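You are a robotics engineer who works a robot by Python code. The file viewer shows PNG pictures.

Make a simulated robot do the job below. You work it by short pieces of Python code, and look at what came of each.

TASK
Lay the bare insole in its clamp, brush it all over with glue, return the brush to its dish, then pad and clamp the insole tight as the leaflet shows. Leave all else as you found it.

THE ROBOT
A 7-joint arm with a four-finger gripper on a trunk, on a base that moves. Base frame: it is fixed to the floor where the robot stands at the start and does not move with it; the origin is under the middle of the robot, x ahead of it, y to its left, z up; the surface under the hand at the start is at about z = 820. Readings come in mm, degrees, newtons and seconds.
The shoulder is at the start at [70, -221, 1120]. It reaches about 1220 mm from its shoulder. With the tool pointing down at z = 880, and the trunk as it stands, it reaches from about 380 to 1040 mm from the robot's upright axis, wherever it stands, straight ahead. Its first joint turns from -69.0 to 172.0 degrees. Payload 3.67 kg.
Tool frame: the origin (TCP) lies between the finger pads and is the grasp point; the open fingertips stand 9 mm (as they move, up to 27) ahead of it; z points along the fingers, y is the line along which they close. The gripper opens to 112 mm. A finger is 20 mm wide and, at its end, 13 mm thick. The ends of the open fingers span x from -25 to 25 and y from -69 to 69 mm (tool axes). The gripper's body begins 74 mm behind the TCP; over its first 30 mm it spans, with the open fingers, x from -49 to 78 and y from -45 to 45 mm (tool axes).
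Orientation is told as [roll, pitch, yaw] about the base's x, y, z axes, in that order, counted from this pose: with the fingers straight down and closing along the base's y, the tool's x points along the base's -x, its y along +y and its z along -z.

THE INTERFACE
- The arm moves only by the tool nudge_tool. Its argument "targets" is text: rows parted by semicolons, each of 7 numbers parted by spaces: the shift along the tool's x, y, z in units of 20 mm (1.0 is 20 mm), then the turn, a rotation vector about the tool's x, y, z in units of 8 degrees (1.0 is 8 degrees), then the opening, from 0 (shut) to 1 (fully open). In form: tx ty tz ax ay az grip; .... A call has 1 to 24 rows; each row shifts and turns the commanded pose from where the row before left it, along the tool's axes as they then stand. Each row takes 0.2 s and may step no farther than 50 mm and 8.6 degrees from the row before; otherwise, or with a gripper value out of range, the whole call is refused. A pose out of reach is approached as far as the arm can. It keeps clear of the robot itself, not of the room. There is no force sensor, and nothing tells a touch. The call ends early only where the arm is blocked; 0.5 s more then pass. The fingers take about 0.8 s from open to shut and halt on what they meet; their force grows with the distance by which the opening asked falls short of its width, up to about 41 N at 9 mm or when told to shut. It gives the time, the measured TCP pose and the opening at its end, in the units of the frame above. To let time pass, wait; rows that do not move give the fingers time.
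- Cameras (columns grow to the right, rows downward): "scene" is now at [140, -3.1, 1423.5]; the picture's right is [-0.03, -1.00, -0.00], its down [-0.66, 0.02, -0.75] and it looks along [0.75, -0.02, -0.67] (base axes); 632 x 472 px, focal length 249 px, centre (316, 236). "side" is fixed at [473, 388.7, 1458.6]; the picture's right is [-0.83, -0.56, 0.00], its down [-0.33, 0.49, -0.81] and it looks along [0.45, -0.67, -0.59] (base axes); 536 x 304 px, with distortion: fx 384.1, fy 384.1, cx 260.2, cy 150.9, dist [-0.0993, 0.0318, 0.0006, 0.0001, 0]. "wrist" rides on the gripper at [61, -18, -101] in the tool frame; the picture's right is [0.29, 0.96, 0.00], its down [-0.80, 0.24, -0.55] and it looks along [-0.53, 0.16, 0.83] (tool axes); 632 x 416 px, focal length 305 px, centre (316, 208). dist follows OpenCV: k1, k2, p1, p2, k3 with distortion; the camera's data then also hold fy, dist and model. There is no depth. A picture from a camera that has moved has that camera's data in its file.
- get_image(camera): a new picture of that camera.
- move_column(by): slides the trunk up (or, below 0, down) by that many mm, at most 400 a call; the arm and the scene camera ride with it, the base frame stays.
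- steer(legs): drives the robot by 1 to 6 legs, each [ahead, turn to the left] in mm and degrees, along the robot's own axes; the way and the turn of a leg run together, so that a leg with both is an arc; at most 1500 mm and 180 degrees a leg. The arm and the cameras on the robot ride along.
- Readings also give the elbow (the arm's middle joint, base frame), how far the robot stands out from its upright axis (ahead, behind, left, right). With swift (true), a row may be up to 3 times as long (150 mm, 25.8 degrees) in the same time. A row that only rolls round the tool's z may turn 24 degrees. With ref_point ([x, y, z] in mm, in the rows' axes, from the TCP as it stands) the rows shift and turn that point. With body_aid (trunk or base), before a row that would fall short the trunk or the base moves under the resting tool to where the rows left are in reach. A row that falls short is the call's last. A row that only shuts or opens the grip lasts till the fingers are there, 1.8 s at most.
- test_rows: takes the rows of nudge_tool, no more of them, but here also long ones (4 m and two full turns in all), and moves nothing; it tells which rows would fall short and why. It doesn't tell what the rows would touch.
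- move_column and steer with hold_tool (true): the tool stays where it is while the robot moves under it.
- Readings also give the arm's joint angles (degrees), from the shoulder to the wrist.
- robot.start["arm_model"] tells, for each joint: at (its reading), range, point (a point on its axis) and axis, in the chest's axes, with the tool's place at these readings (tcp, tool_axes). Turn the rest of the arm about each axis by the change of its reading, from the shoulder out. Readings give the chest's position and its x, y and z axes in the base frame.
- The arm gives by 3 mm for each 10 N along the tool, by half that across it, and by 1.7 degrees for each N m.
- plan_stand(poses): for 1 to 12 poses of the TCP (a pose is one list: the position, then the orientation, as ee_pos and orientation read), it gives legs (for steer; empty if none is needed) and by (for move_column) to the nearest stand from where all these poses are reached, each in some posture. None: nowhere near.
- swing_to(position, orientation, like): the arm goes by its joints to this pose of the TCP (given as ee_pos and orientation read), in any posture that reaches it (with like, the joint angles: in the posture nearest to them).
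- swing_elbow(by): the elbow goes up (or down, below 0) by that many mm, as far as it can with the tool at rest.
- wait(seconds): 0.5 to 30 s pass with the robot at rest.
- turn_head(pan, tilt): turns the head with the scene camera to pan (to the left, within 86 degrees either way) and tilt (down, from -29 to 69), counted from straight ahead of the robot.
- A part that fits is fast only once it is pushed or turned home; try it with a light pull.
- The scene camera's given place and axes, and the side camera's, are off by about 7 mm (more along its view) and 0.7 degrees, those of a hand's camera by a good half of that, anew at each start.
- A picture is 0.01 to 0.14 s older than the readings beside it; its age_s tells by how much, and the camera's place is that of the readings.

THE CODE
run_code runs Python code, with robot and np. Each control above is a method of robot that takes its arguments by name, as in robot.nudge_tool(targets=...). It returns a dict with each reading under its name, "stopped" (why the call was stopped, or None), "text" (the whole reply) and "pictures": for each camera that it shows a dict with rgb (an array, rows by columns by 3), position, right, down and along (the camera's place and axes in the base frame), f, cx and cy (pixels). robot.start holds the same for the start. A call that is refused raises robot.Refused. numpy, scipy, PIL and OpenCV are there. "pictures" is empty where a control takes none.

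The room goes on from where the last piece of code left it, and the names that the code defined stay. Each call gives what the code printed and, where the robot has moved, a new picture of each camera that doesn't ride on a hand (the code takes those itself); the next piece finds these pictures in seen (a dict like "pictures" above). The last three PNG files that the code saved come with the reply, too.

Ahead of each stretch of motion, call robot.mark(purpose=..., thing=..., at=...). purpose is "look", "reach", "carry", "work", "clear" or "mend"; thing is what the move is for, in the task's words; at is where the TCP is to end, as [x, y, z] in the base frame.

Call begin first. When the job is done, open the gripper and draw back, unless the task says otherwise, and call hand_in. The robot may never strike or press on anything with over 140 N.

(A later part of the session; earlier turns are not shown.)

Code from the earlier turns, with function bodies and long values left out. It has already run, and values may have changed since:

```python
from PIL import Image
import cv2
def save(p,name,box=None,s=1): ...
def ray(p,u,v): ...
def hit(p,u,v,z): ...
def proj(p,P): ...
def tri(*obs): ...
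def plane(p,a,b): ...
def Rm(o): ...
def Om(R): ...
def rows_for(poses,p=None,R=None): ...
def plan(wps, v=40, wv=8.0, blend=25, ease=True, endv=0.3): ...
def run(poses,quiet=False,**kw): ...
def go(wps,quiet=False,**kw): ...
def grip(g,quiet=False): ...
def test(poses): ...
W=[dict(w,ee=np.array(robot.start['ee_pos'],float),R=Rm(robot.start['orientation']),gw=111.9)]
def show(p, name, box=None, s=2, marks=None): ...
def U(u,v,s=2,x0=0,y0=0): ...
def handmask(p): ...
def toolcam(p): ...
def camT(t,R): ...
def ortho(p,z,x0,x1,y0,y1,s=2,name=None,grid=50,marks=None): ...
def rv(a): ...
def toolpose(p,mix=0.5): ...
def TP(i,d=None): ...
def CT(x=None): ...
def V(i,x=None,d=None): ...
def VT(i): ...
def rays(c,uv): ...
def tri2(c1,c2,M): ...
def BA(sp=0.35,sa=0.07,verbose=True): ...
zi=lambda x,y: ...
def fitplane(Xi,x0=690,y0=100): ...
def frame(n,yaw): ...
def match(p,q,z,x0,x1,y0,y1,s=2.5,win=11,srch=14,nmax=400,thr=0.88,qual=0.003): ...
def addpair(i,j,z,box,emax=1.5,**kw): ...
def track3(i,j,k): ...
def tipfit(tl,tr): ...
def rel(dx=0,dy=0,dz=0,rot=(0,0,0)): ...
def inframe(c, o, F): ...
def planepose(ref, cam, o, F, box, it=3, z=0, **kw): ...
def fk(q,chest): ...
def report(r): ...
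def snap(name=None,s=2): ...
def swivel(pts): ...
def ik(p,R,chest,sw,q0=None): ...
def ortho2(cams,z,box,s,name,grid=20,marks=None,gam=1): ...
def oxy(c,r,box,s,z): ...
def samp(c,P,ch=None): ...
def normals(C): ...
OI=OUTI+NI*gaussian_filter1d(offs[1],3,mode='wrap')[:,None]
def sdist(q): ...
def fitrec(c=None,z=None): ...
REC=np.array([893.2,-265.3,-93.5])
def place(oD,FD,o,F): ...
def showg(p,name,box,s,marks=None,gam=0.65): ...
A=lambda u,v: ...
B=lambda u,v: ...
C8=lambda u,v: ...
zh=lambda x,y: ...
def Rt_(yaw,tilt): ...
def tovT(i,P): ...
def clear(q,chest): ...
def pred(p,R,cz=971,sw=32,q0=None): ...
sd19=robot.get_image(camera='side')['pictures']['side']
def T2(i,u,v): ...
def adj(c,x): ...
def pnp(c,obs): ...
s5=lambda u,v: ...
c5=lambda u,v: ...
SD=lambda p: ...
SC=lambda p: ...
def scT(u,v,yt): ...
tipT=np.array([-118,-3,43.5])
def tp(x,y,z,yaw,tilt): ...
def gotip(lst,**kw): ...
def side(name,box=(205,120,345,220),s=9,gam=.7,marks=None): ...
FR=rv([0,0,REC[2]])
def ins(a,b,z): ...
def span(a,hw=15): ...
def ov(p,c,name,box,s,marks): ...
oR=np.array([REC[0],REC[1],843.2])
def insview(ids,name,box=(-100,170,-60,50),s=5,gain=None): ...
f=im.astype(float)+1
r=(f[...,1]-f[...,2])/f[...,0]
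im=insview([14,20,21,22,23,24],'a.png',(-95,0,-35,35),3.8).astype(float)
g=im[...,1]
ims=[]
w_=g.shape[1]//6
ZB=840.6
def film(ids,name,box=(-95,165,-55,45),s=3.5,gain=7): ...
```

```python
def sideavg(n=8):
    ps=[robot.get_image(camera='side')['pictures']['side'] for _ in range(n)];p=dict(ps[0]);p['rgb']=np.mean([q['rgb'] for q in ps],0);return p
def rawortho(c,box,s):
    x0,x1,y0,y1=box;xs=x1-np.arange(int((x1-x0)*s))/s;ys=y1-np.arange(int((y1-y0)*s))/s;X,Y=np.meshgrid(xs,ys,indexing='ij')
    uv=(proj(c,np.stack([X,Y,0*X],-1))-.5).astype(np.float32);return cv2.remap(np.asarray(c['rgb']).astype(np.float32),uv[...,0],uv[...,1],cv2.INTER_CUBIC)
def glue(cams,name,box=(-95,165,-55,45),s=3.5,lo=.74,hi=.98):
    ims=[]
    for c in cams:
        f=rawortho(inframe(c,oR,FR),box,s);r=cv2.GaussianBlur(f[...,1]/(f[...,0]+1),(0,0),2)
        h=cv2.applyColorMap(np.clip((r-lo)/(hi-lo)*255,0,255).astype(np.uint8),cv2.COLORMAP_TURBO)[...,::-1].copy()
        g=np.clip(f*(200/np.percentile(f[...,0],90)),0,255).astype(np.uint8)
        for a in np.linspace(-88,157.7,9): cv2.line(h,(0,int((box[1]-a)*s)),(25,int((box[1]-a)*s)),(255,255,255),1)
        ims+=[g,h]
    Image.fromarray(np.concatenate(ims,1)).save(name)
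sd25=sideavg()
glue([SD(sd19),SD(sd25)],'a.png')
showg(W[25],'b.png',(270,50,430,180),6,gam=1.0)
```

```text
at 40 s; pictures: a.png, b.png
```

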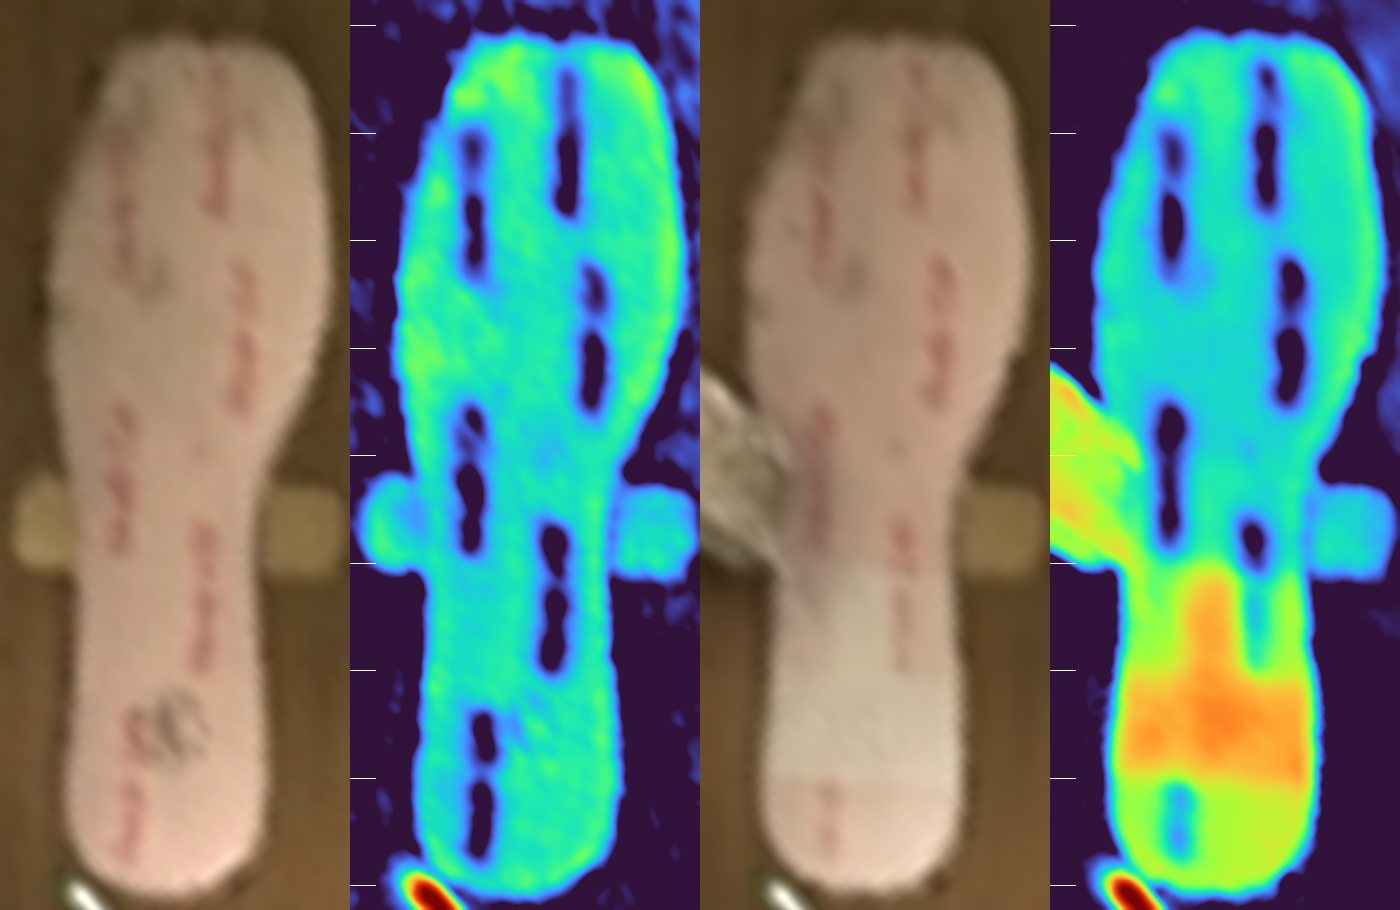

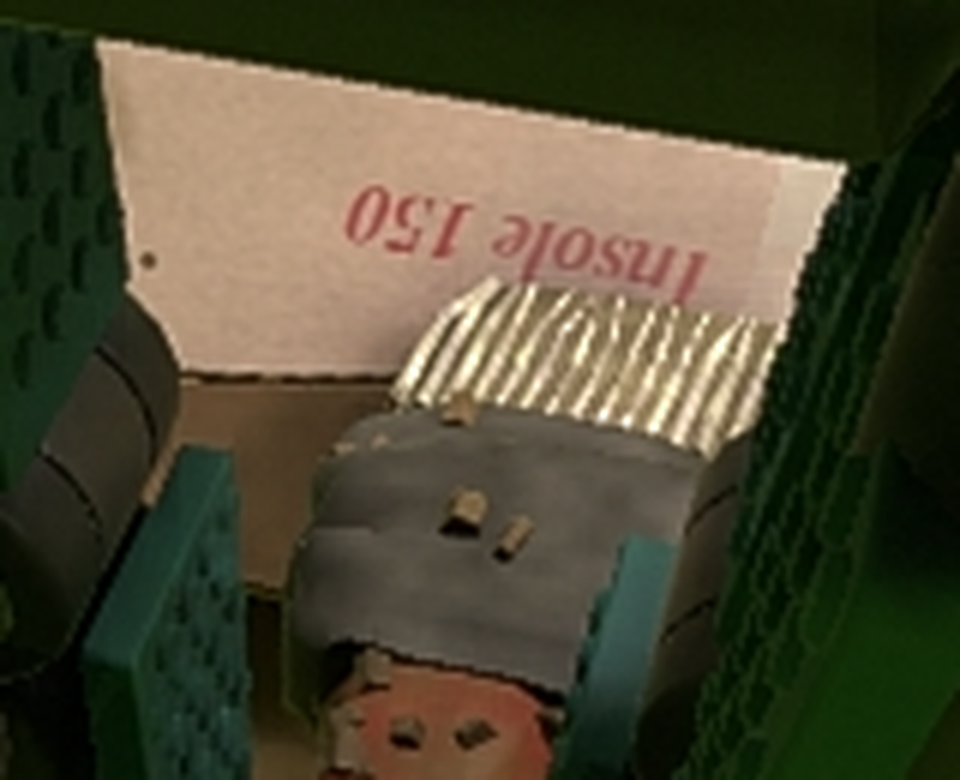

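```python
for a in ((951,-40,828,-92,25),(951,-40,888,-92,25),(953,-40,828,-86,22),(951,-40,828,-92,22),(945,-110,890,-120,27),(930,-175,890,-160,34)):
    p,R=tp(*a);print(a,np.round(p),pred(p,R,971,30))
```

```text
(951, -40, 828, -92, 25) [957.  48. 917.] ([113, 13, 60, 57, 143, 68, -57], 58, {'shelf': 115, 'leaflet': 32, 'wall': 229, 'back': 28})
(951, -40, 888, -92, 25) [957.  48. 977.] ([115, 12, 62, 54, 143, 73, -56], 60, {'shelf': 84, 'leaflet': 56, 'wall': 236, 'back': 28})
(953, -40, 828, -86, 22) [949.  53. 913.] ([113, 11, 60, 56, 142, 72, -61], 58, {'shelf': 116, 'leaflet': 30, 'wall': 241, 'back': 24})
(951, -40, 828, -92, 22) [957.  53. 913.] ([114, 11, 58, 56, 143, 69, -56], 56, {'shelf': 111, 'leaflet': 36, 'wall': 245, 'back': 25})
(945, -110, 890, -120, 27) [990. -38. 982.] ([120, 18, 54, 61, 142, 61, -33], 54, {'shelf': 65, 'leaflet': 83, 'wall': 188, 'back': 54})
(930, -175, 890, -160, 34) [1000. -153.  992.] ([134, 18, 30, 75, 142, 38, 6], 34, {'shelf': 34, 'leaflet': 128, 'wall': 195, 'back': 120})
at 40 s; pictures: none, as the robot has not moved
```

```python
wp=np.array([hit(V(20),*U(45,612),821.5),hit(V(20),*U(1264,686),821.5),hit(V(22),*U(10,528),821.5),hit(V(22),*U(1264,582),821.5),hit(V(16),*U(320,830),821.5),hit(V(16),*U(622,125),821.5),hit(V(14),*U(40,830),821.5),hit(V(17),*U(318,830),821.5)]);print(np.round(wp,1))
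wc=np.polyfit(wp[:,1],wp[:,0],1);print(wc)
def handpts(gw):
    h=gw/2;P=[[x,sy*(h+13),26] for x in(-25,25) for sy in(-1,1)]+[[x,sy*(h+22),-17] for x in(-27,27) for sy in(-1,1)]+[[x,y,z] for x in(-49,40) for y in(-45,45) for z in(-74,-140)]+[[82,y,z] for y in(-40,5) for z in(-85,-135)]+[[32,0,16]]
    return np.array(P,float)
def wallgap(poses):
    o=[]
    for p,R,g in poses:
        P=p+handpts(max(g*112,23))@R.T;o.append(((np.polyval(wc,P[:,1])-P[:,0])*.987).min())
    return np.round(o)
path=[ins(20,20,856),(905,-215,885,-170,36),(912,-150,890,-140,30),(935,-85,888,-108,24),(951,-42,884,-92,22),(951,-40,828,-92,22)]
ps=plan([(*tp(*a),None) for a in path],v=36,wv=7.5,blend=20);print(len(ps),wallgap(ps))
print([np.round(p+R@tipT).tolist() for p,R,g in ps])
for p,R,g in ps[::2]: print(pred(p,R,971,12)[1:])
```

```text
[[1106.8 -539.2  821.5]
 [1024.4   11.1  821.5]
 [1109.6 -542.7  821.5]
 [1022.5    3.6  821.5]
 [ 996.1  184.3  821.5]
 [1055.7 -201.4  821.5]
 [1037.7 -114.1  821.5]
 [ 997.5  167.7  821.5]]
[-1.55239490e-01  1.02377396e+03]
17 [52. 50. 47. 42. 35. 29. 24. 21. 19. 19. 19. 15. 13. 12. 12. 12. 12.]
[[912.0, -281.0, 856.0], [909.0, -258.0, 867.0], [906.0, -231.0, 878.0], [905.0, -209.0, 885.0], [905.0, -193.0, 887.0], [906.0, -178.0, 888.0], [909.0, -162.0, 889.0], [912.0, -147.0, 890.0], [916.0, -134.0, 889.0], [921.0, -120.0, 889.0], [927.0, -105.0, 888.0], [933.0, -88.0, 888.0], [941.0, -70.0, 887.0], [948.0, -52.0, 884.0], [951.0, -41.0, 863.0], [951.0, -40.0, 839.0], [951.0, -40.0, 828.0]]
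(14, {'shelf': 55, 'leaflet': 108, 'wall': 248, 'back': 183})
(24, {'shelf': 42, 'leaflet': 123, 'wall': 213, 'back': 168})
(32, {'shelf': 38, 'leaflet': 127, 'wall': 189, 'back': 148})
(42, {'shelf': 43, 'leaflet': 117, 'wall': 166, 'back': 121})
(48, {'shelf': 50, 'leaflet': 106, 'wall': 170, 'back': 94})
(52, {'shelf': 59, 'leaflet': 92, 'wall': 190, 'back': 67})
(56, {'shelf': 73, 'leaflet': 72, 'wall': 221, 'back': 41})
(58, {'shelf': 96, 'leaflet': 48, 'wall': 245, 'back': 25})
(56, {'shelf': 111, 'leaflet': 36, 'wall': 245, 'back': 25})
at 40 s; pictures: none, as the robot has not moved
```

```python
robot.mark(purpose='work',thing='brush',at=[957,53,913])
def todish(first):
    gotip(first+[(905,-215,885,-170,36),(912,-150,890,-140,30),(935,-85,888,-108,24),(951,-42,884,-92,22),(951,-40,828,-92,22)],v=36,wv=7.5,blend=20)
todish([ins(20,20,856)])
snap('a.png')
sd26=sideavg(6);glue([SD(sd26)],'b.png')
```

```text
t 44.2 pos [957.6, 56.1, 911.7] ori [-0.1, 22.1, -92.2] w 22.8 err [ 0.4  3.1 -0.8] [ 0.1   0.09 -0.16] stop None
   joints [112.4, 11.4, 60.8, 56.4, 139.8, 70.0, -54.6] elbow [554.0, -292.3, 1149.4] chest z 970.8 {'shelf': 119, 'leaflet': 27, 'wall': 240, 'back': 25}
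wrist picture 26 cam-err [-1.   1.9 -0.6] [-0.13  0.04 -0.19]
at 44 s; pictures: scene, side, a.png, b.png
```

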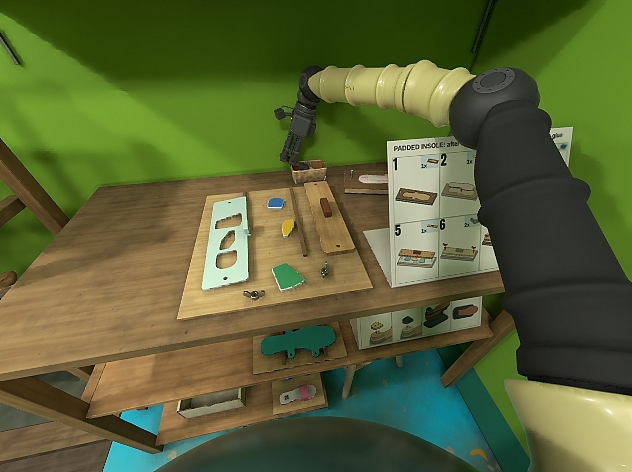

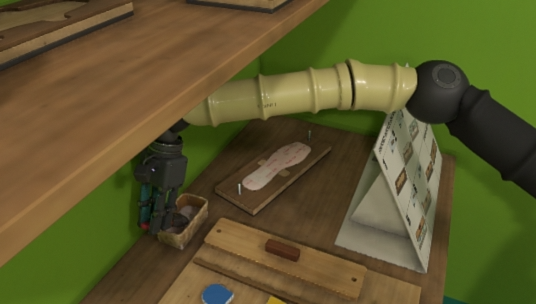

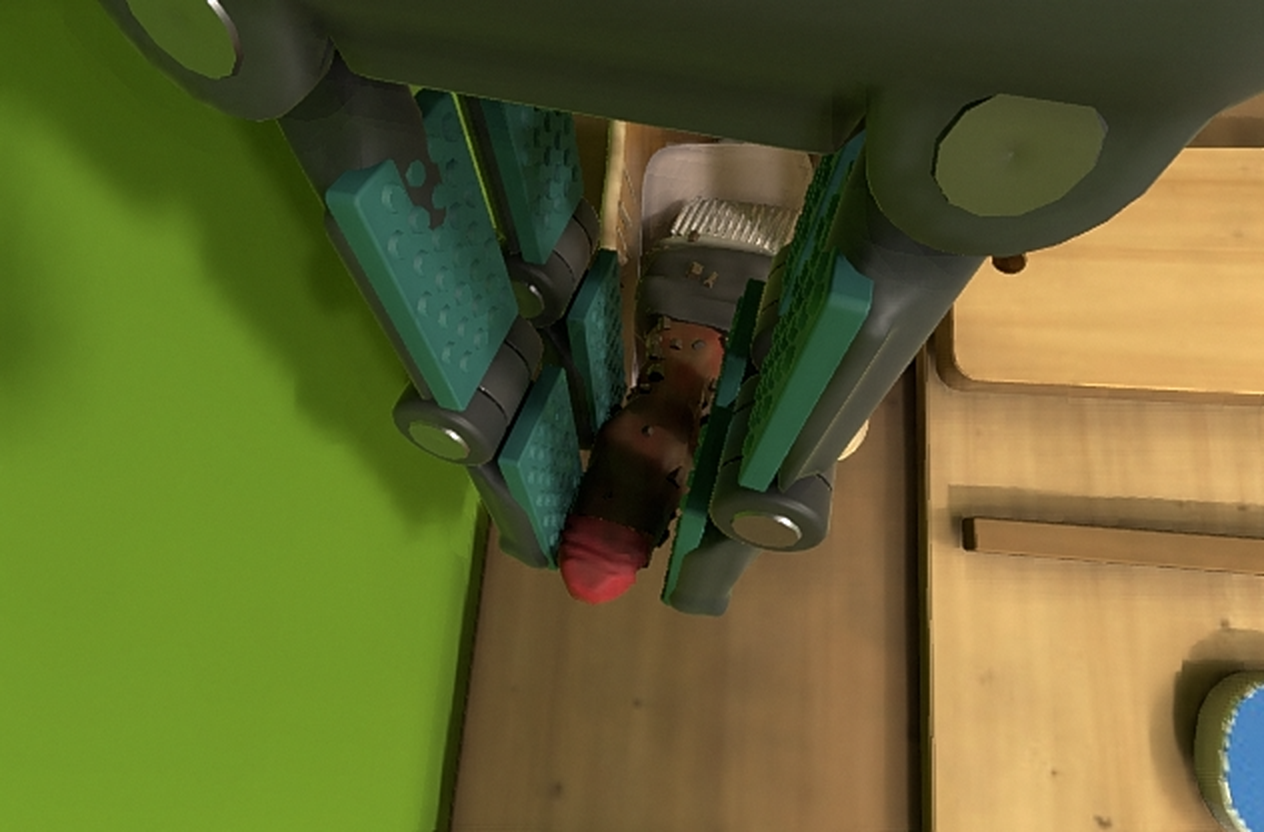

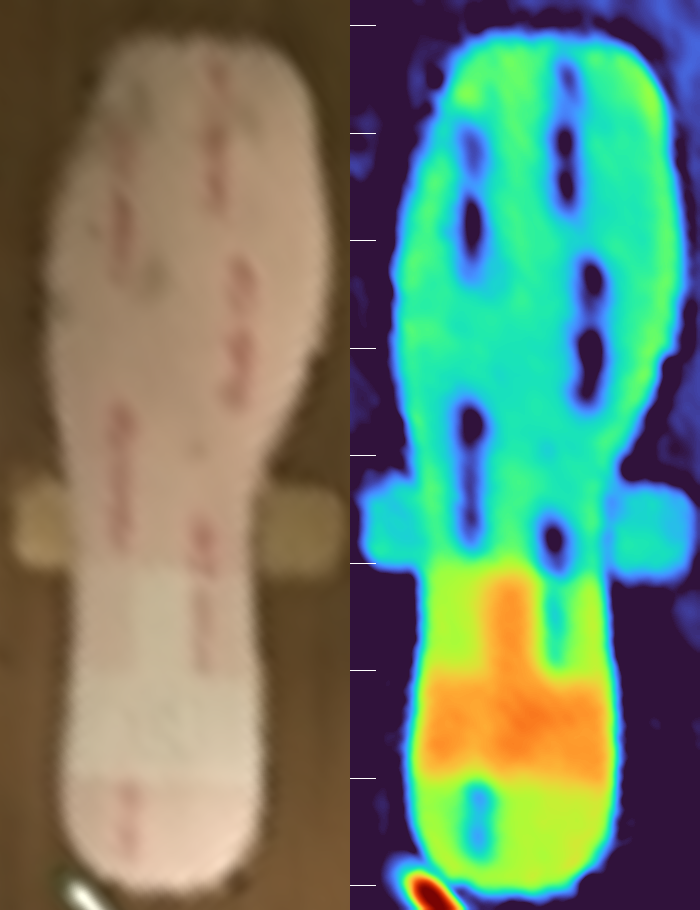

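```python
ims=[]
for i in (18,19,25,26):
    showg(W[i],'/tmp/x.png',(310,60,420,150),4,gam=.8);ims.append(np.array(Image.open('/tmp/x.png')))
Image.fromarray(np.concatenate([np.concatenate(ims[:2],1),np.concatenate(ims[2:],1)],0)).resize((1320,1080)).save('a.png')
t,R=TP(26);print(t+R@tipT)
print(hit(V(26),*U(690,143),837),hit(V(18),*U(690,179),837),hit(V(17),*U(680,238),837))
side('b.png',(140,170,220,260),11)
```

```text
[950.28164874 -37.45583648 827.30277755]
[973.96373627 -58.15182845 837.        ] [975.76192725 -57.53155269 837.        ] [978.52562673 -57.7942156  837.        ]
at 44 s; pictures: x.png, a.png, b.png
```

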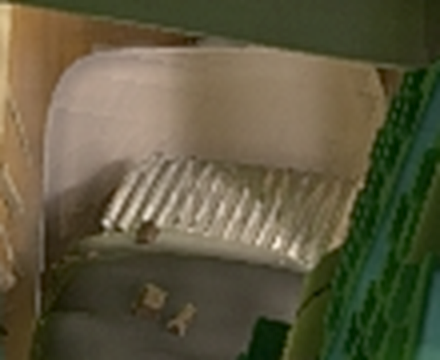

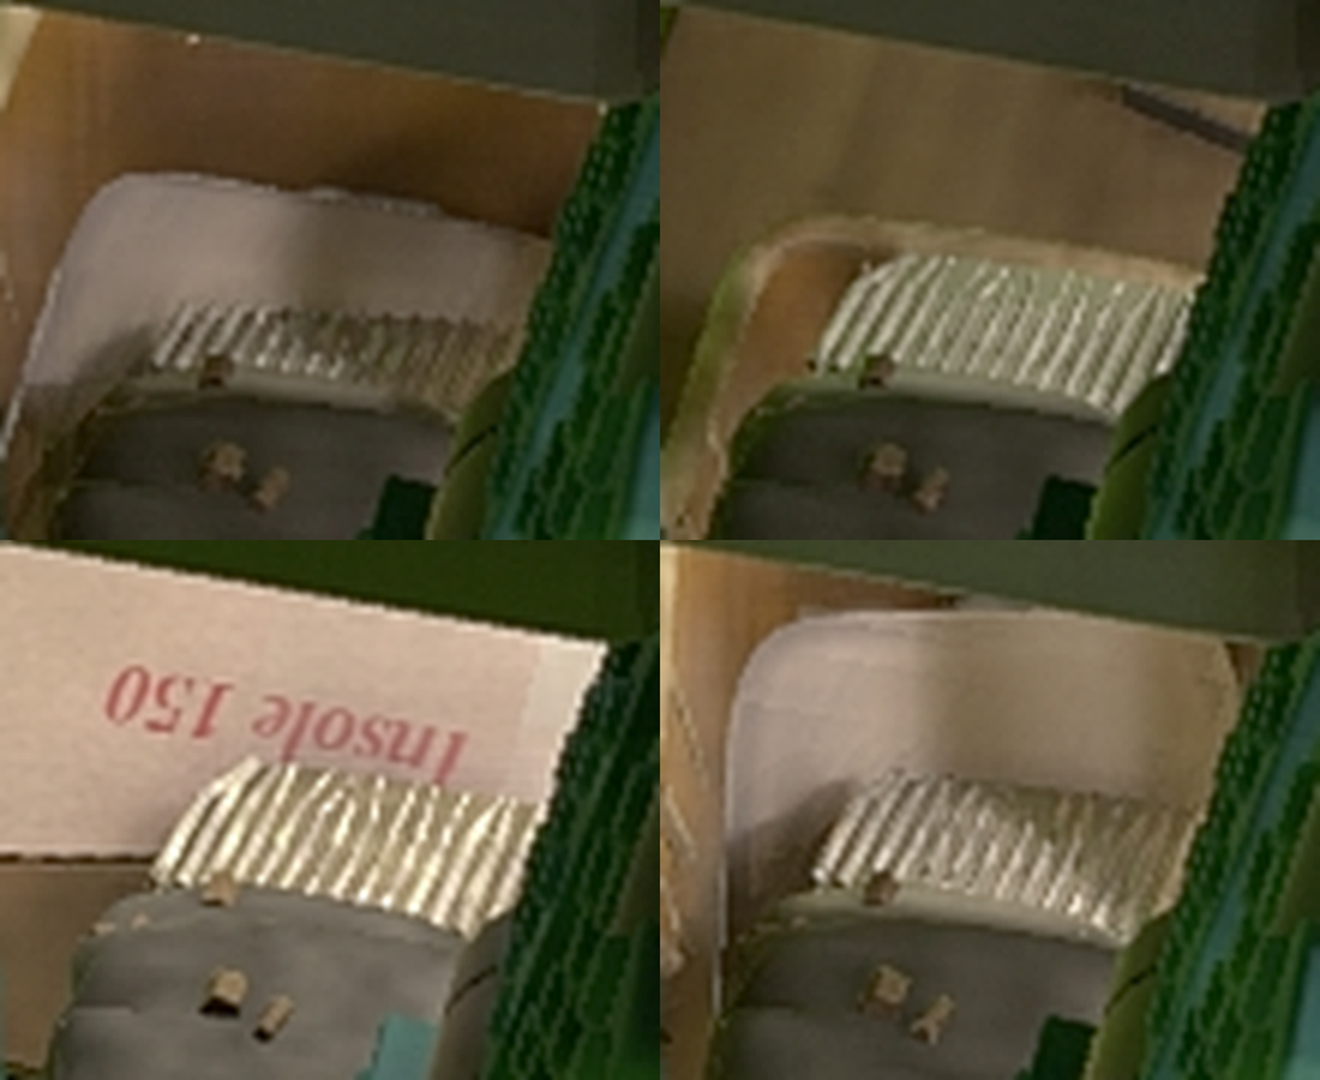

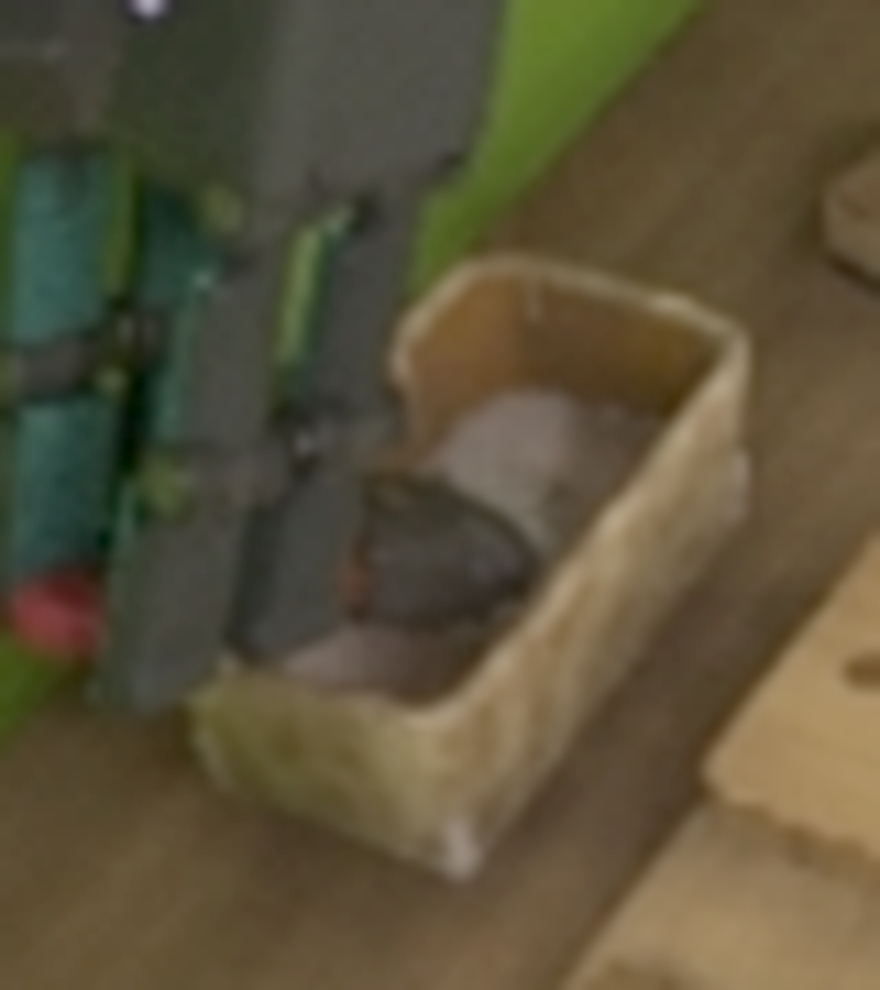

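```python
def contrast(i,box):
    f=rawortho(inframe(V(i),oR,FR),box,3)[...,1];f=cv2.GaussianBlur(f,(0,0),1.5);return round(float((np.percentile(f,85)-np.percentile(f,4))/np.percentile(f,85)),3)
for nm,box,ids in (('row1 print',(-80,-59,4,14),(14,22,23)),('row2 150',(-55,-36,8,12),(14,22,23)),('row2 ring',(-38,-29,0,7),(14,21,22,23,24)),('row2 39',(-43,-34,-7,-1),(14,23,24)),('row3 print',(-26,-18,-16,-8),(14,20,24)),('row4 print',(8,30,8,15),(14,25)),('row5 print',(36,52,8,16),(14,25))):
    print(nm,[(i,contrast(i,box)) for i in ids])
def cells():
    o=[]
    for a in np.linspace(-88,157.7,17)[1::2]:
        k=OI[abs(OI[:,0]-a)<1.2];lo,hi=k[:,1].min(),k[:,1].max();o.append([(a,hi-(hi-lo)*(j+.5)/3) for j in range(3)])
    return np.array(o)
CE=cells();print(np.round(CE))
def levels(p,ref=None):
    out=np.zeros((8,3))
    for i in range(8):
        for j in range(3):
            a,b=CE[i,j];f=rawortho(inframe(SD(p),oR,FR),(a-10,a+8,b-5,b+5),1);out[i,j]=f[...,1].mean()/f[...,0].mean()
    return out if ref is None else np.round((out-ref)/(0.925-ref),2)
L0=levels(sd19);print(levels(sd26,L0))
```

```text
row1 print [(14, 0.381), (22, 0.315), (23, 0.327)]
row2 150 [(14, 0.324), (22, 0.324), (23, 0.34)]
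row2 ring [(14, 0.427), (21, 0.613), (22, 0.296), (23, 0.365), (24, 0.375)]
row2 39 [(14, 0.523), (23, 0.561), (24, 0.325)]
row3 print [(14, 0.42), (20, 0.373), (24, 0.399)]
row4 print [(14, 0.361), (25, 0.34)]
row5 print [(14, 0.341), (25, 0.379)]
[[[-73.  18.]
  [-73.   0.]
  [-73. -17.]]

 [[-42.  18.]
  [-42.  -0.]
  [-42. -19.]]

 [[-11.  16.]
  [-11.  -1.]
  [-11. -18.]]

 [[ 19.  17.]
  [ 19.  -0.]
  [ 19. -18.]]

 [[ 50.  19.]
  [ 50.  -3.]
  [ 50. -25.]]

 [[ 81.  20.]
  [ 81.  -7.]
  [ 81. -34.]]

 [[112.  16.]
  [112.  -9.]
  [112. -34.]]

 [[142.   9.]
  [142. -11.]
  [142. -31.]]]
[[ 0.36  0.42  0.48]
 [ 0.91  0.98  0.94]
 [ 0.46  0.91  0.48]
 [ 0.18  0.18  0.02]
 [-0.07  0.01  0.09]
 [ 0.01  0.07  0.02]
 [ 0.04  0.05 -0.01]
 [ 0.06  0.06  0.  ]]
at 44 s; pictures: none, as the robot has not moved
```

```python
robot.mark(purpose='work',thing='insole',at=[975,-295,950])
def fromdish(last):
    gotip([(951,-42,884,-92,22),(935,-85,888,-108,24),(912,-150,890,-140,30),(898,-200,886,-172,36)]+last,v=36,wv=7.5,blend=20)
ZB=840.8
fromdish([ins(-72,-20,858),ins(-77,-22,847)])
gotip([ins(-77,-22,ZB),ins(-77,23,ZB),ins(-70,22,849),ins(-16,22,849),ins(-11,23,ZB),ins(-11,-24,ZB),ins(20,-26,ZB),ins(20,25,ZB)],v=18,blend=5)
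snap()
sdx=sideavg(6);glue([SD(sdx)],'b.png');print(levels(sdx,L0))
showg(W[27],'a.png',(270,50,430,180),5,gam=1.0)
```

```text
t 48.1 pos [936.9, -193.9, 957.2] ori [-0.1, 39.8, 175.1] w 22.8 err [-1.   1.6  1. ] [0.09 0.19 0.16] stop None
   joints [145.2, 7.2, 11.9, 92.7, 126.9, 20.7, 51.2] elbow [392.4, -277.3, 1374.3] chest z 969.1 {'shelf': 63, 'leaflet': 98, 'wall': 292, 'back': 205}
t 51.8 pos [977.8, -293.3, 948.6] ori [-0.1, 39.8, 175.2] w 22.8 err [-1.1  1.9 -1.4] [0.09 0.19 0.26] stop None
   joints [140.7, 16.8, 13.0, 85.7, 126.2, 23.6, 40.8] elbow [413.2, -362.0, 1335.7] chest z 969.4 {'shelf': 70, 'leaflet': 92, 'wall': 201, 'back': 181}
wrist picture 27 cam-err [-2.1  1.8 -1.6] [-0.01  0.24  0.21]
[[ 0.34  0.49  0.48]
 [ 0.85  0.96  0.89]
 [ 0.35  0.84  0.44]
 [ 0.48  0.17  0.14]
 [ 0.1  -0.06  0.21]
 [-0.14 -0.01 -0.06]
 [-0.1  -0.06 -0.06]
 [-0.09 -0.07 -0.08]]
at 52 s; pictures: scene, side, b.png, a.png
```

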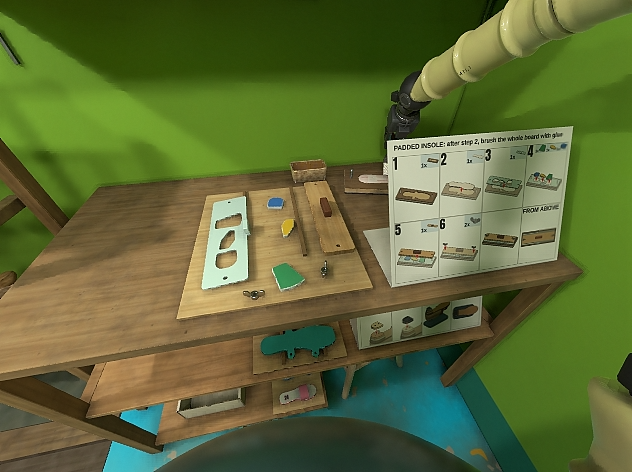

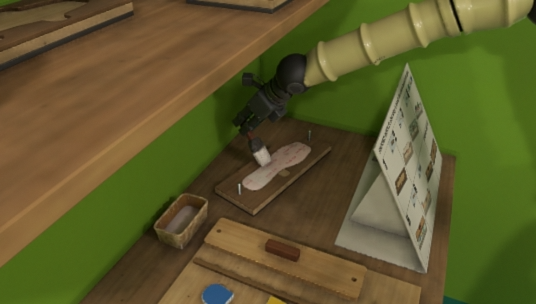

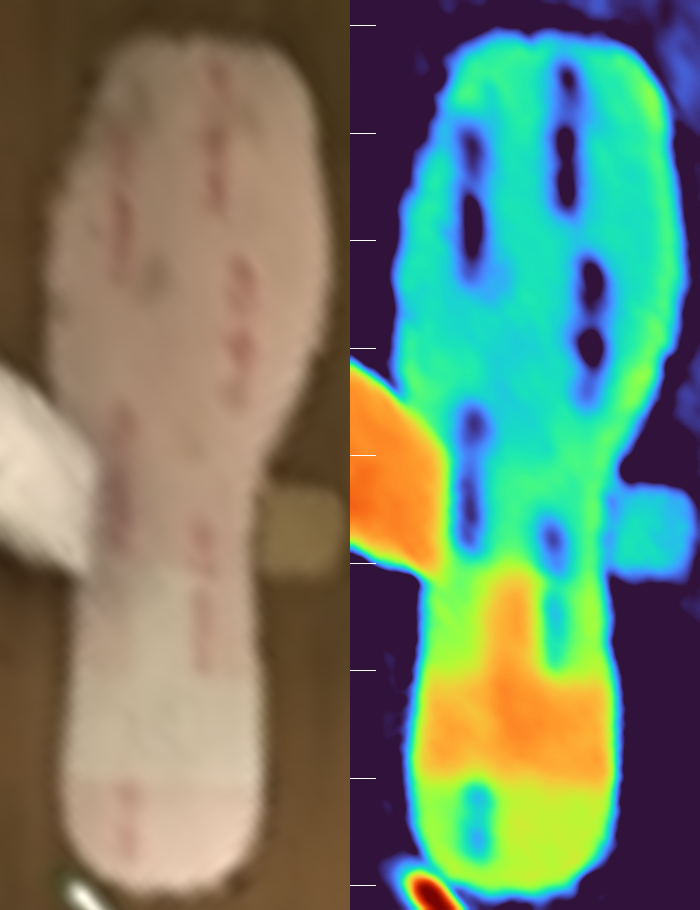

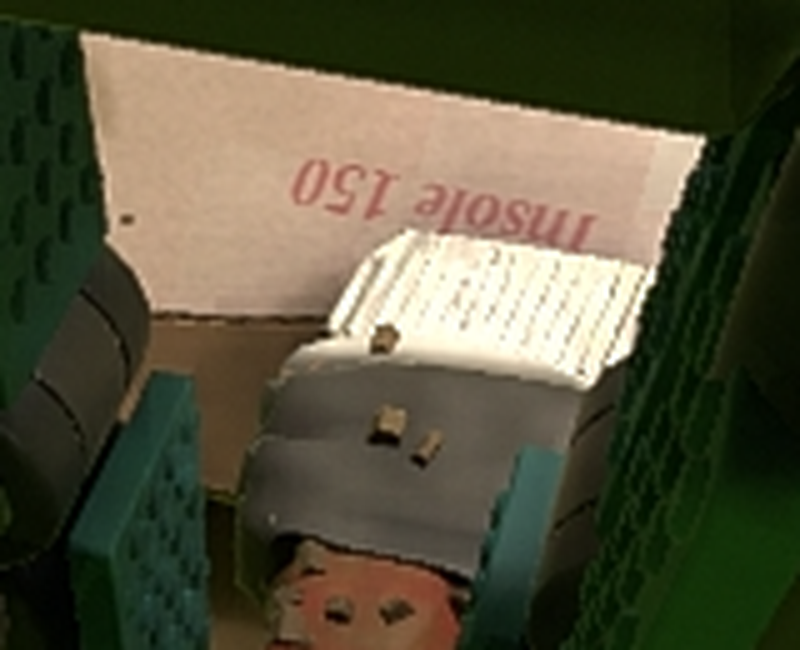

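```python
ZB=838.8
gotip([ins(20,24,ZB),ins(20,-25,ZB),ins(-11,-23,ZB),ins(-11,23,ZB)],v=18,blend=5)
snap()
sdx=sideavg(6);glue([SD(sdx)],'b.png');print(levels(sdx,L0))
showg(W[28],'a.png',(270,50,430,180),5,gam=1.0)
```

```text
t 53.8 pos [977.4, -262.3, 946.3] ori [0.0, 39.5, 175.0] w 22.8 err [-1.4  1.9 -1.7] [ 0.04  0.5  -0.  ] stop None
   joints [140.6, 14.0, 13.2, 86.0, 126.7, 23.5, 43.4] elbow [416.8, -338.6, 1342.1] chest z 971.2 {'shelf': 63, 'leaflet': 98, 'wall': 228, 'back': 175}
wrist picture 28 cam-err [-1.9  2.3 -0.9] [ 0.07  0.54 -0.12]
[[ 0.31  0.48  0.48]
 [ 0.74  0.94  0.87]
 [ 0.96  0.81  0.89]
 [ 0.41  0.41  0.39]
 [ 0.08  0.23  0.32]
 [-0.13 -0.04 -0.04]
 [-0.09 -0.02 -0.05]
 [-0.15 -0.02 -0.06]]
at 54 s; pictures: scene, side, b.png, a.png
```

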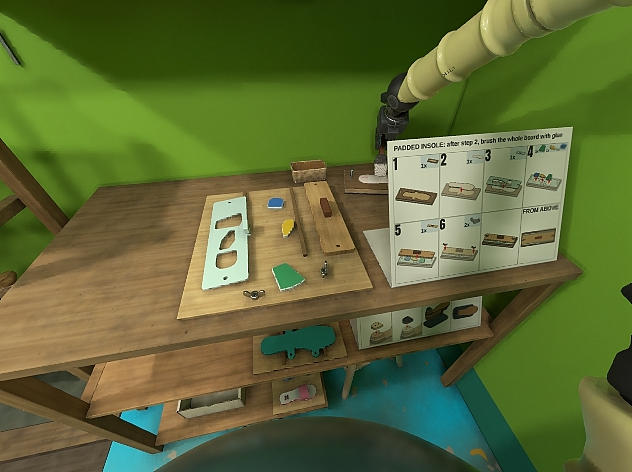

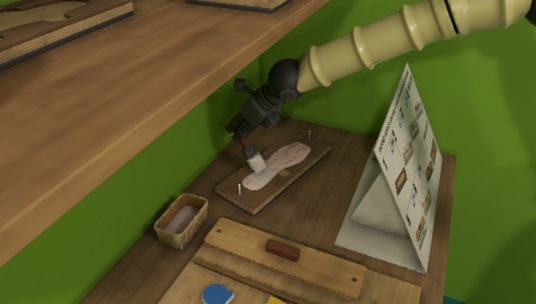

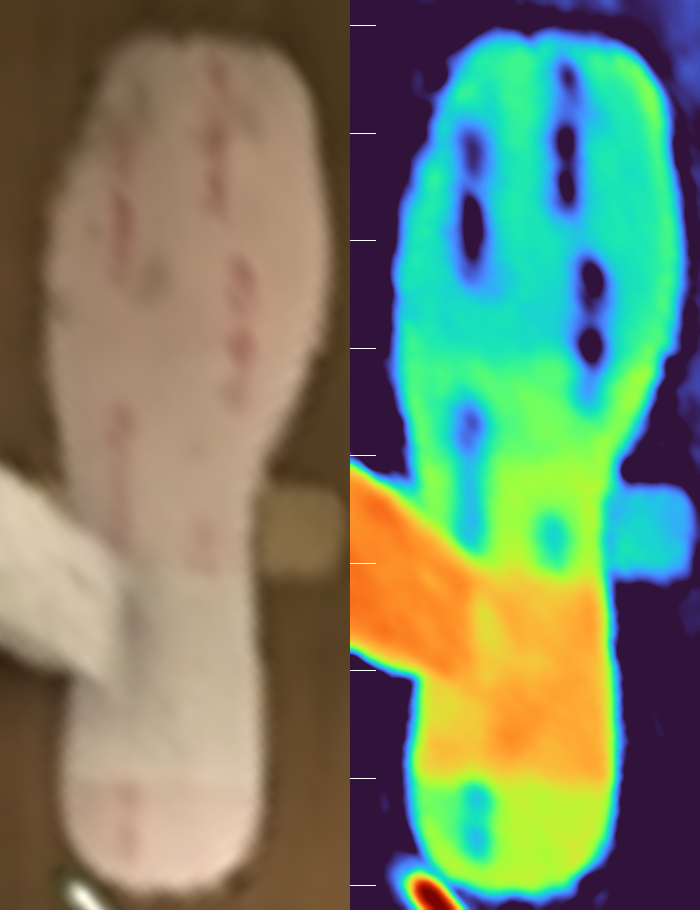

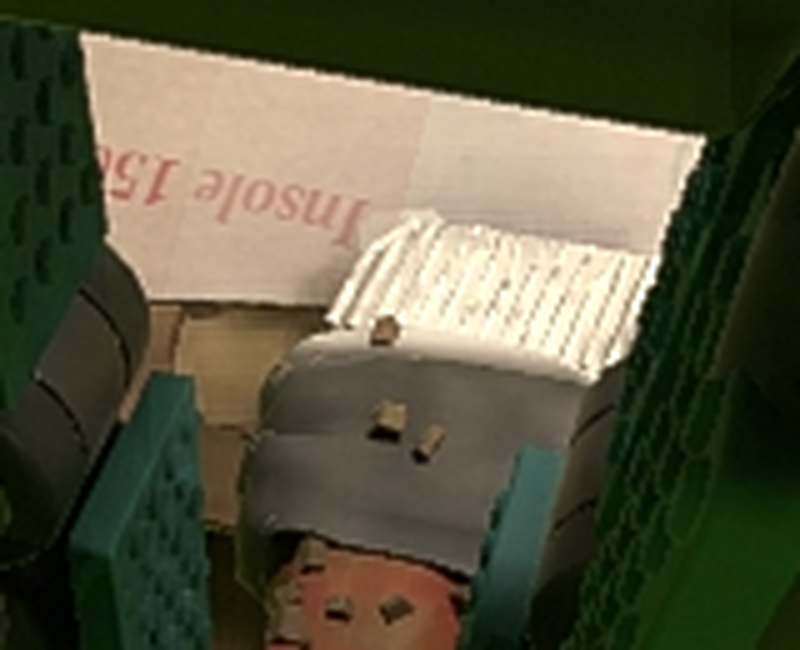

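```python
ZB=838.6
gotip([ins(18,25,ZB),ins(18,-26,ZB+.5),ins(48,-38,ZB),ins(48,29,ZB),ins(66,31,ZB),ins(66,-42,ZB+.5)],v=18,blend=5)
snap()
def look(i):
    global sdx
    sdx=sideavg(6);glue([SD(sdx)],'b.png');print(levels(sdx,L0));showg(W[i],'a.png',(270,50,430,180),5,gam=1.0)
look(29)
```

```text
t 57.7 pos [908.9, -335.7, 948.9] ori [-0.2, 39.8, 175.0] w 22.8 err [-0.3  1.3  0.6] [0.17 0.19 0.13] stop None
   joints [148.1, 18.9, 7.0, 96.7, 122.4, 18.4, 44.0] elbow [362.8, -387.3, 1370.7] chest z 970.7 {'shelf': 98, 'leaflet': 65, 'wall': 188, 'back': 256}
wrist picture 29 cam-err [-1.5  2.3 -0.5] [0.1  0.27 0.02]
[[ 0.36  0.5   0.52]
 [ 0.89  0.98  0.93]
 [ 0.84  0.94  0.93]
 [ 0.8   0.85  0.77]
 [ 0.29  0.4   0.41]
 [ 0.35  0.86  0.83]
 [ 0.92  0.82 -0.02]
 [ 0.14  0.01 -0.03]]
at 58 s; pictures: scene, side, b.png, a.png
```

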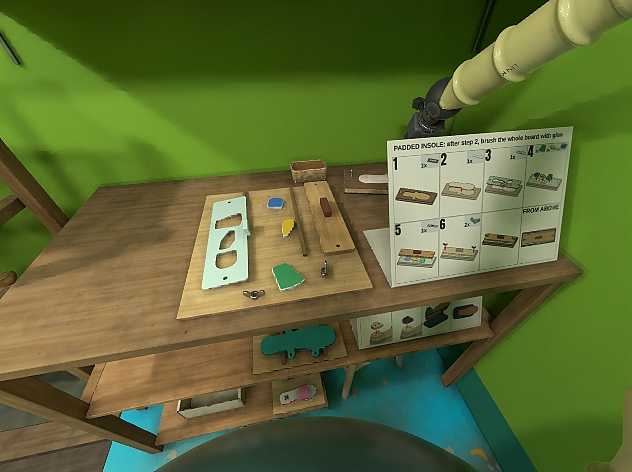

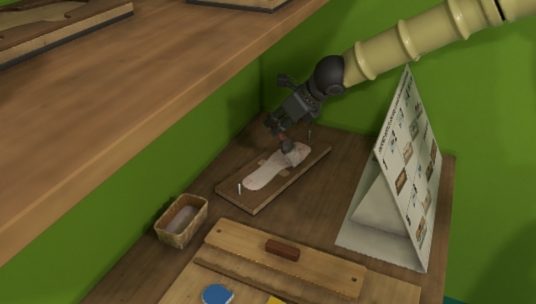

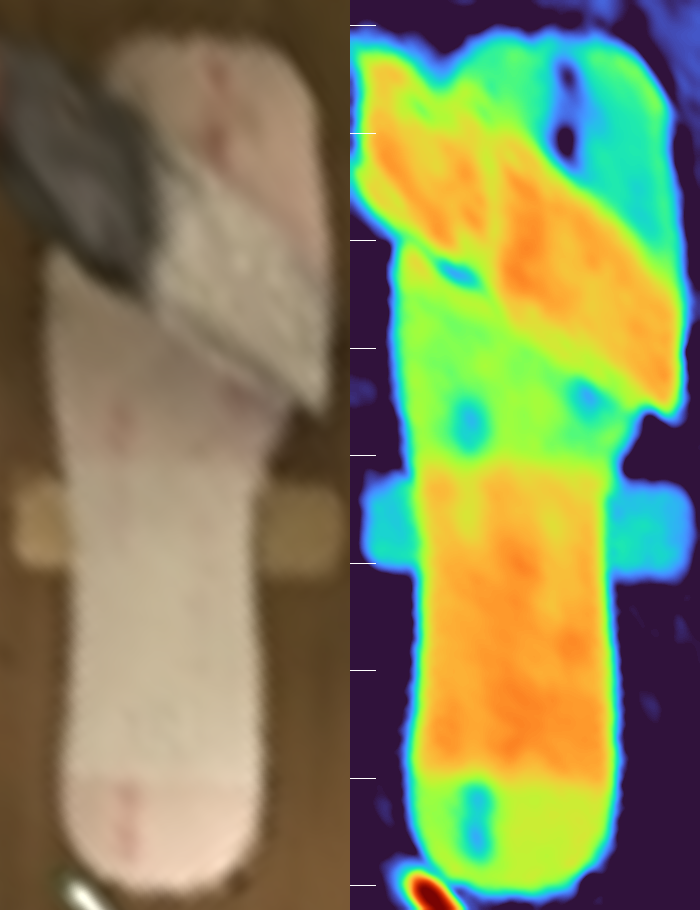

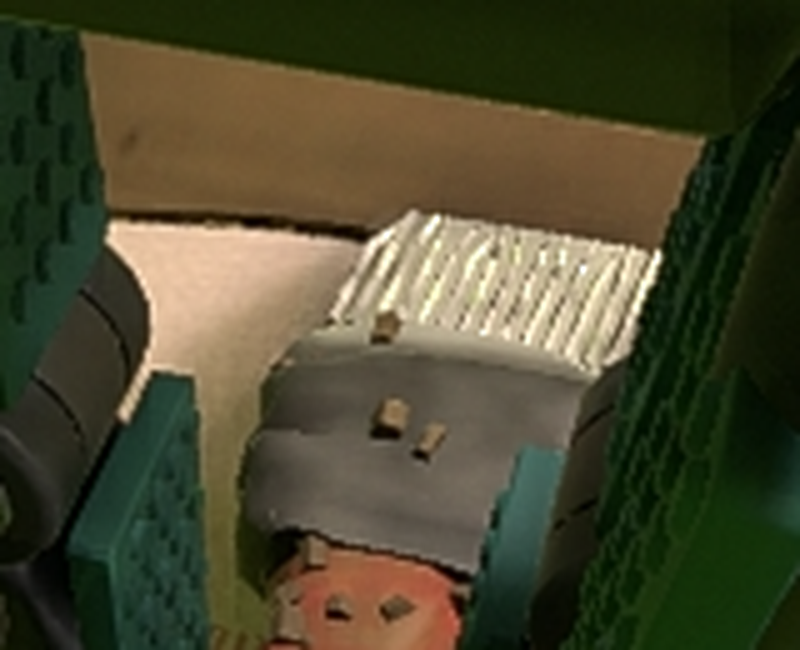

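```python
ZB=838.3
gotip([ins(52,-38,ZB),ins(52,29,ZB),ins(60,30,ZB),ins(60,-40,ZB+.5),ins(82,-44,ZB),ins(82,30,ZB)],v=18,blend=5)
snap();look(30)
```

```text
t 61.2 pos [979.1, -357.9, 946.0] ori [-0.1, 39.6, 175.1] w 22.8 err [-1.  -0.5 -1.5] [0.11 0.39 0.16] stop None
   joints [140.2, 22.5, 13.3, 84.2, 125.4, 24.9, 35.6] elbow [405.4, -412.3, 1318.9] chest z 971.0 {'shelf': 82, 'leaflet': 82, 'wall': 152, 'back': 189}
wrist picture 30 cam-err [-2.1  1.1 -1.7] [0.06 0.48 0.15]
[[ 0.36  0.49  0.49]
 [ 0.89  0.98  0.91]
 [ 0.87  0.93  0.93]
 [ 0.82  0.89  0.86]
 [ 0.22  0.43  0.5 ]
 [ 0.31  0.33  0.33]
 [-0.13 -0.07 -0.08]
 [-0.11 -0.06 -0.07]]
at 61 s; pictures: scene, side, b.png, a.png
```

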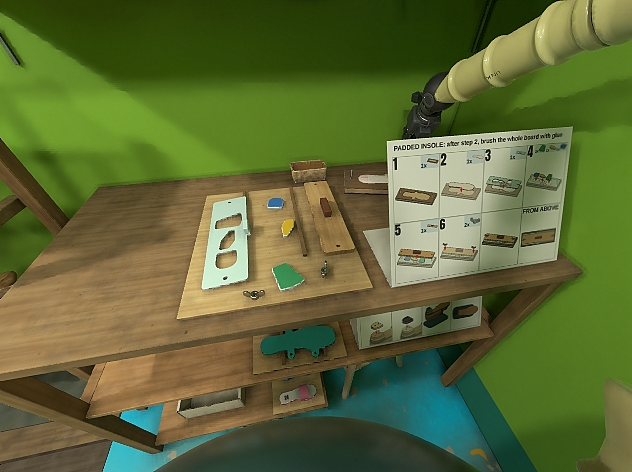

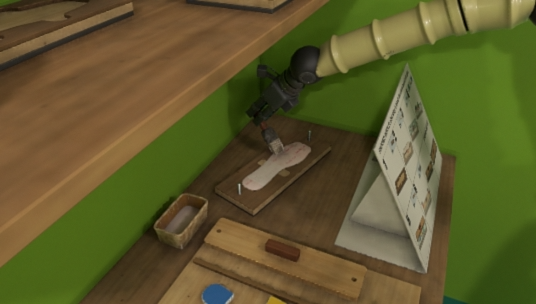

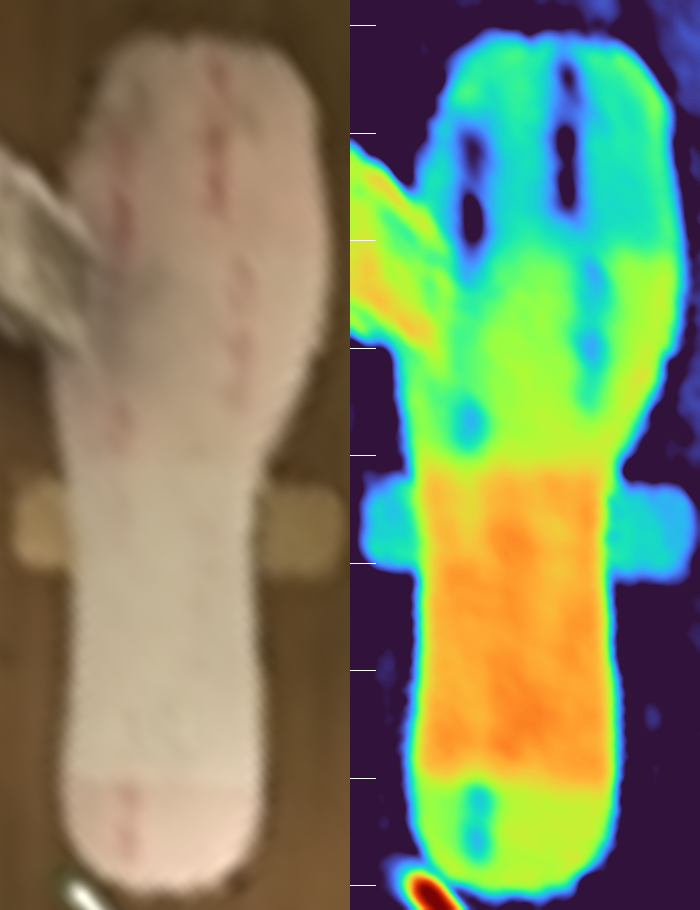

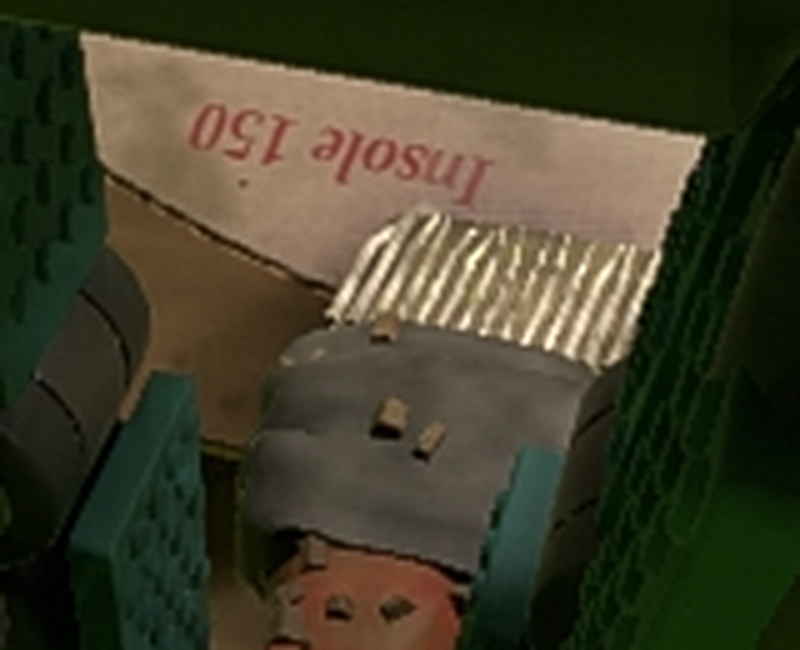

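```python
robot.mark(purpose='work',thing='brush',at=[957,50,912])
def todish(first):
    gotip(first+[(905,-215,885,-170,36),(912,-150,890,-140,30),(935,-85,888,-108,24),(951,-44,884,-92,22),(951,-43,827,-92,22)],v=38,wv=7.8,blend=20)
todish([ins(76,24,854)])
snap();look(31)
```

```text
t 65.4 pos [956.3, 51.1, 910.6] ori [0.0, 22.1, -92.0] w 22.8 err [-0.9  1.1 -0.9] [ 0.1 -0.  -0. ] stop None
   joints [112.2, 12.2, 61.8, 56.8, 138.7, 70.4, -54.5] elbow [554.8, -302.0, 1147.2] chest z 969.4 {'shelf': 121, 'leaflet': 25, 'wall': 233, 'back': 26}
wrist picture 31 cam-err [-2.8  1.  -1.2] [-0.04 -0.01 -0.01]
[[0.37 0.5  0.49]
 [0.89 1.   0.92]
 [0.89 0.97 0.95]
 [0.86 0.93 0.9 ]
 [0.36 0.49 0.54]
 [0.32 0.46 0.4 ]
 [0.02 0.05 0.03]
 [0.   0.02 0.01]]
at 65 s; pictures: scene, side, b.png, a.png
```

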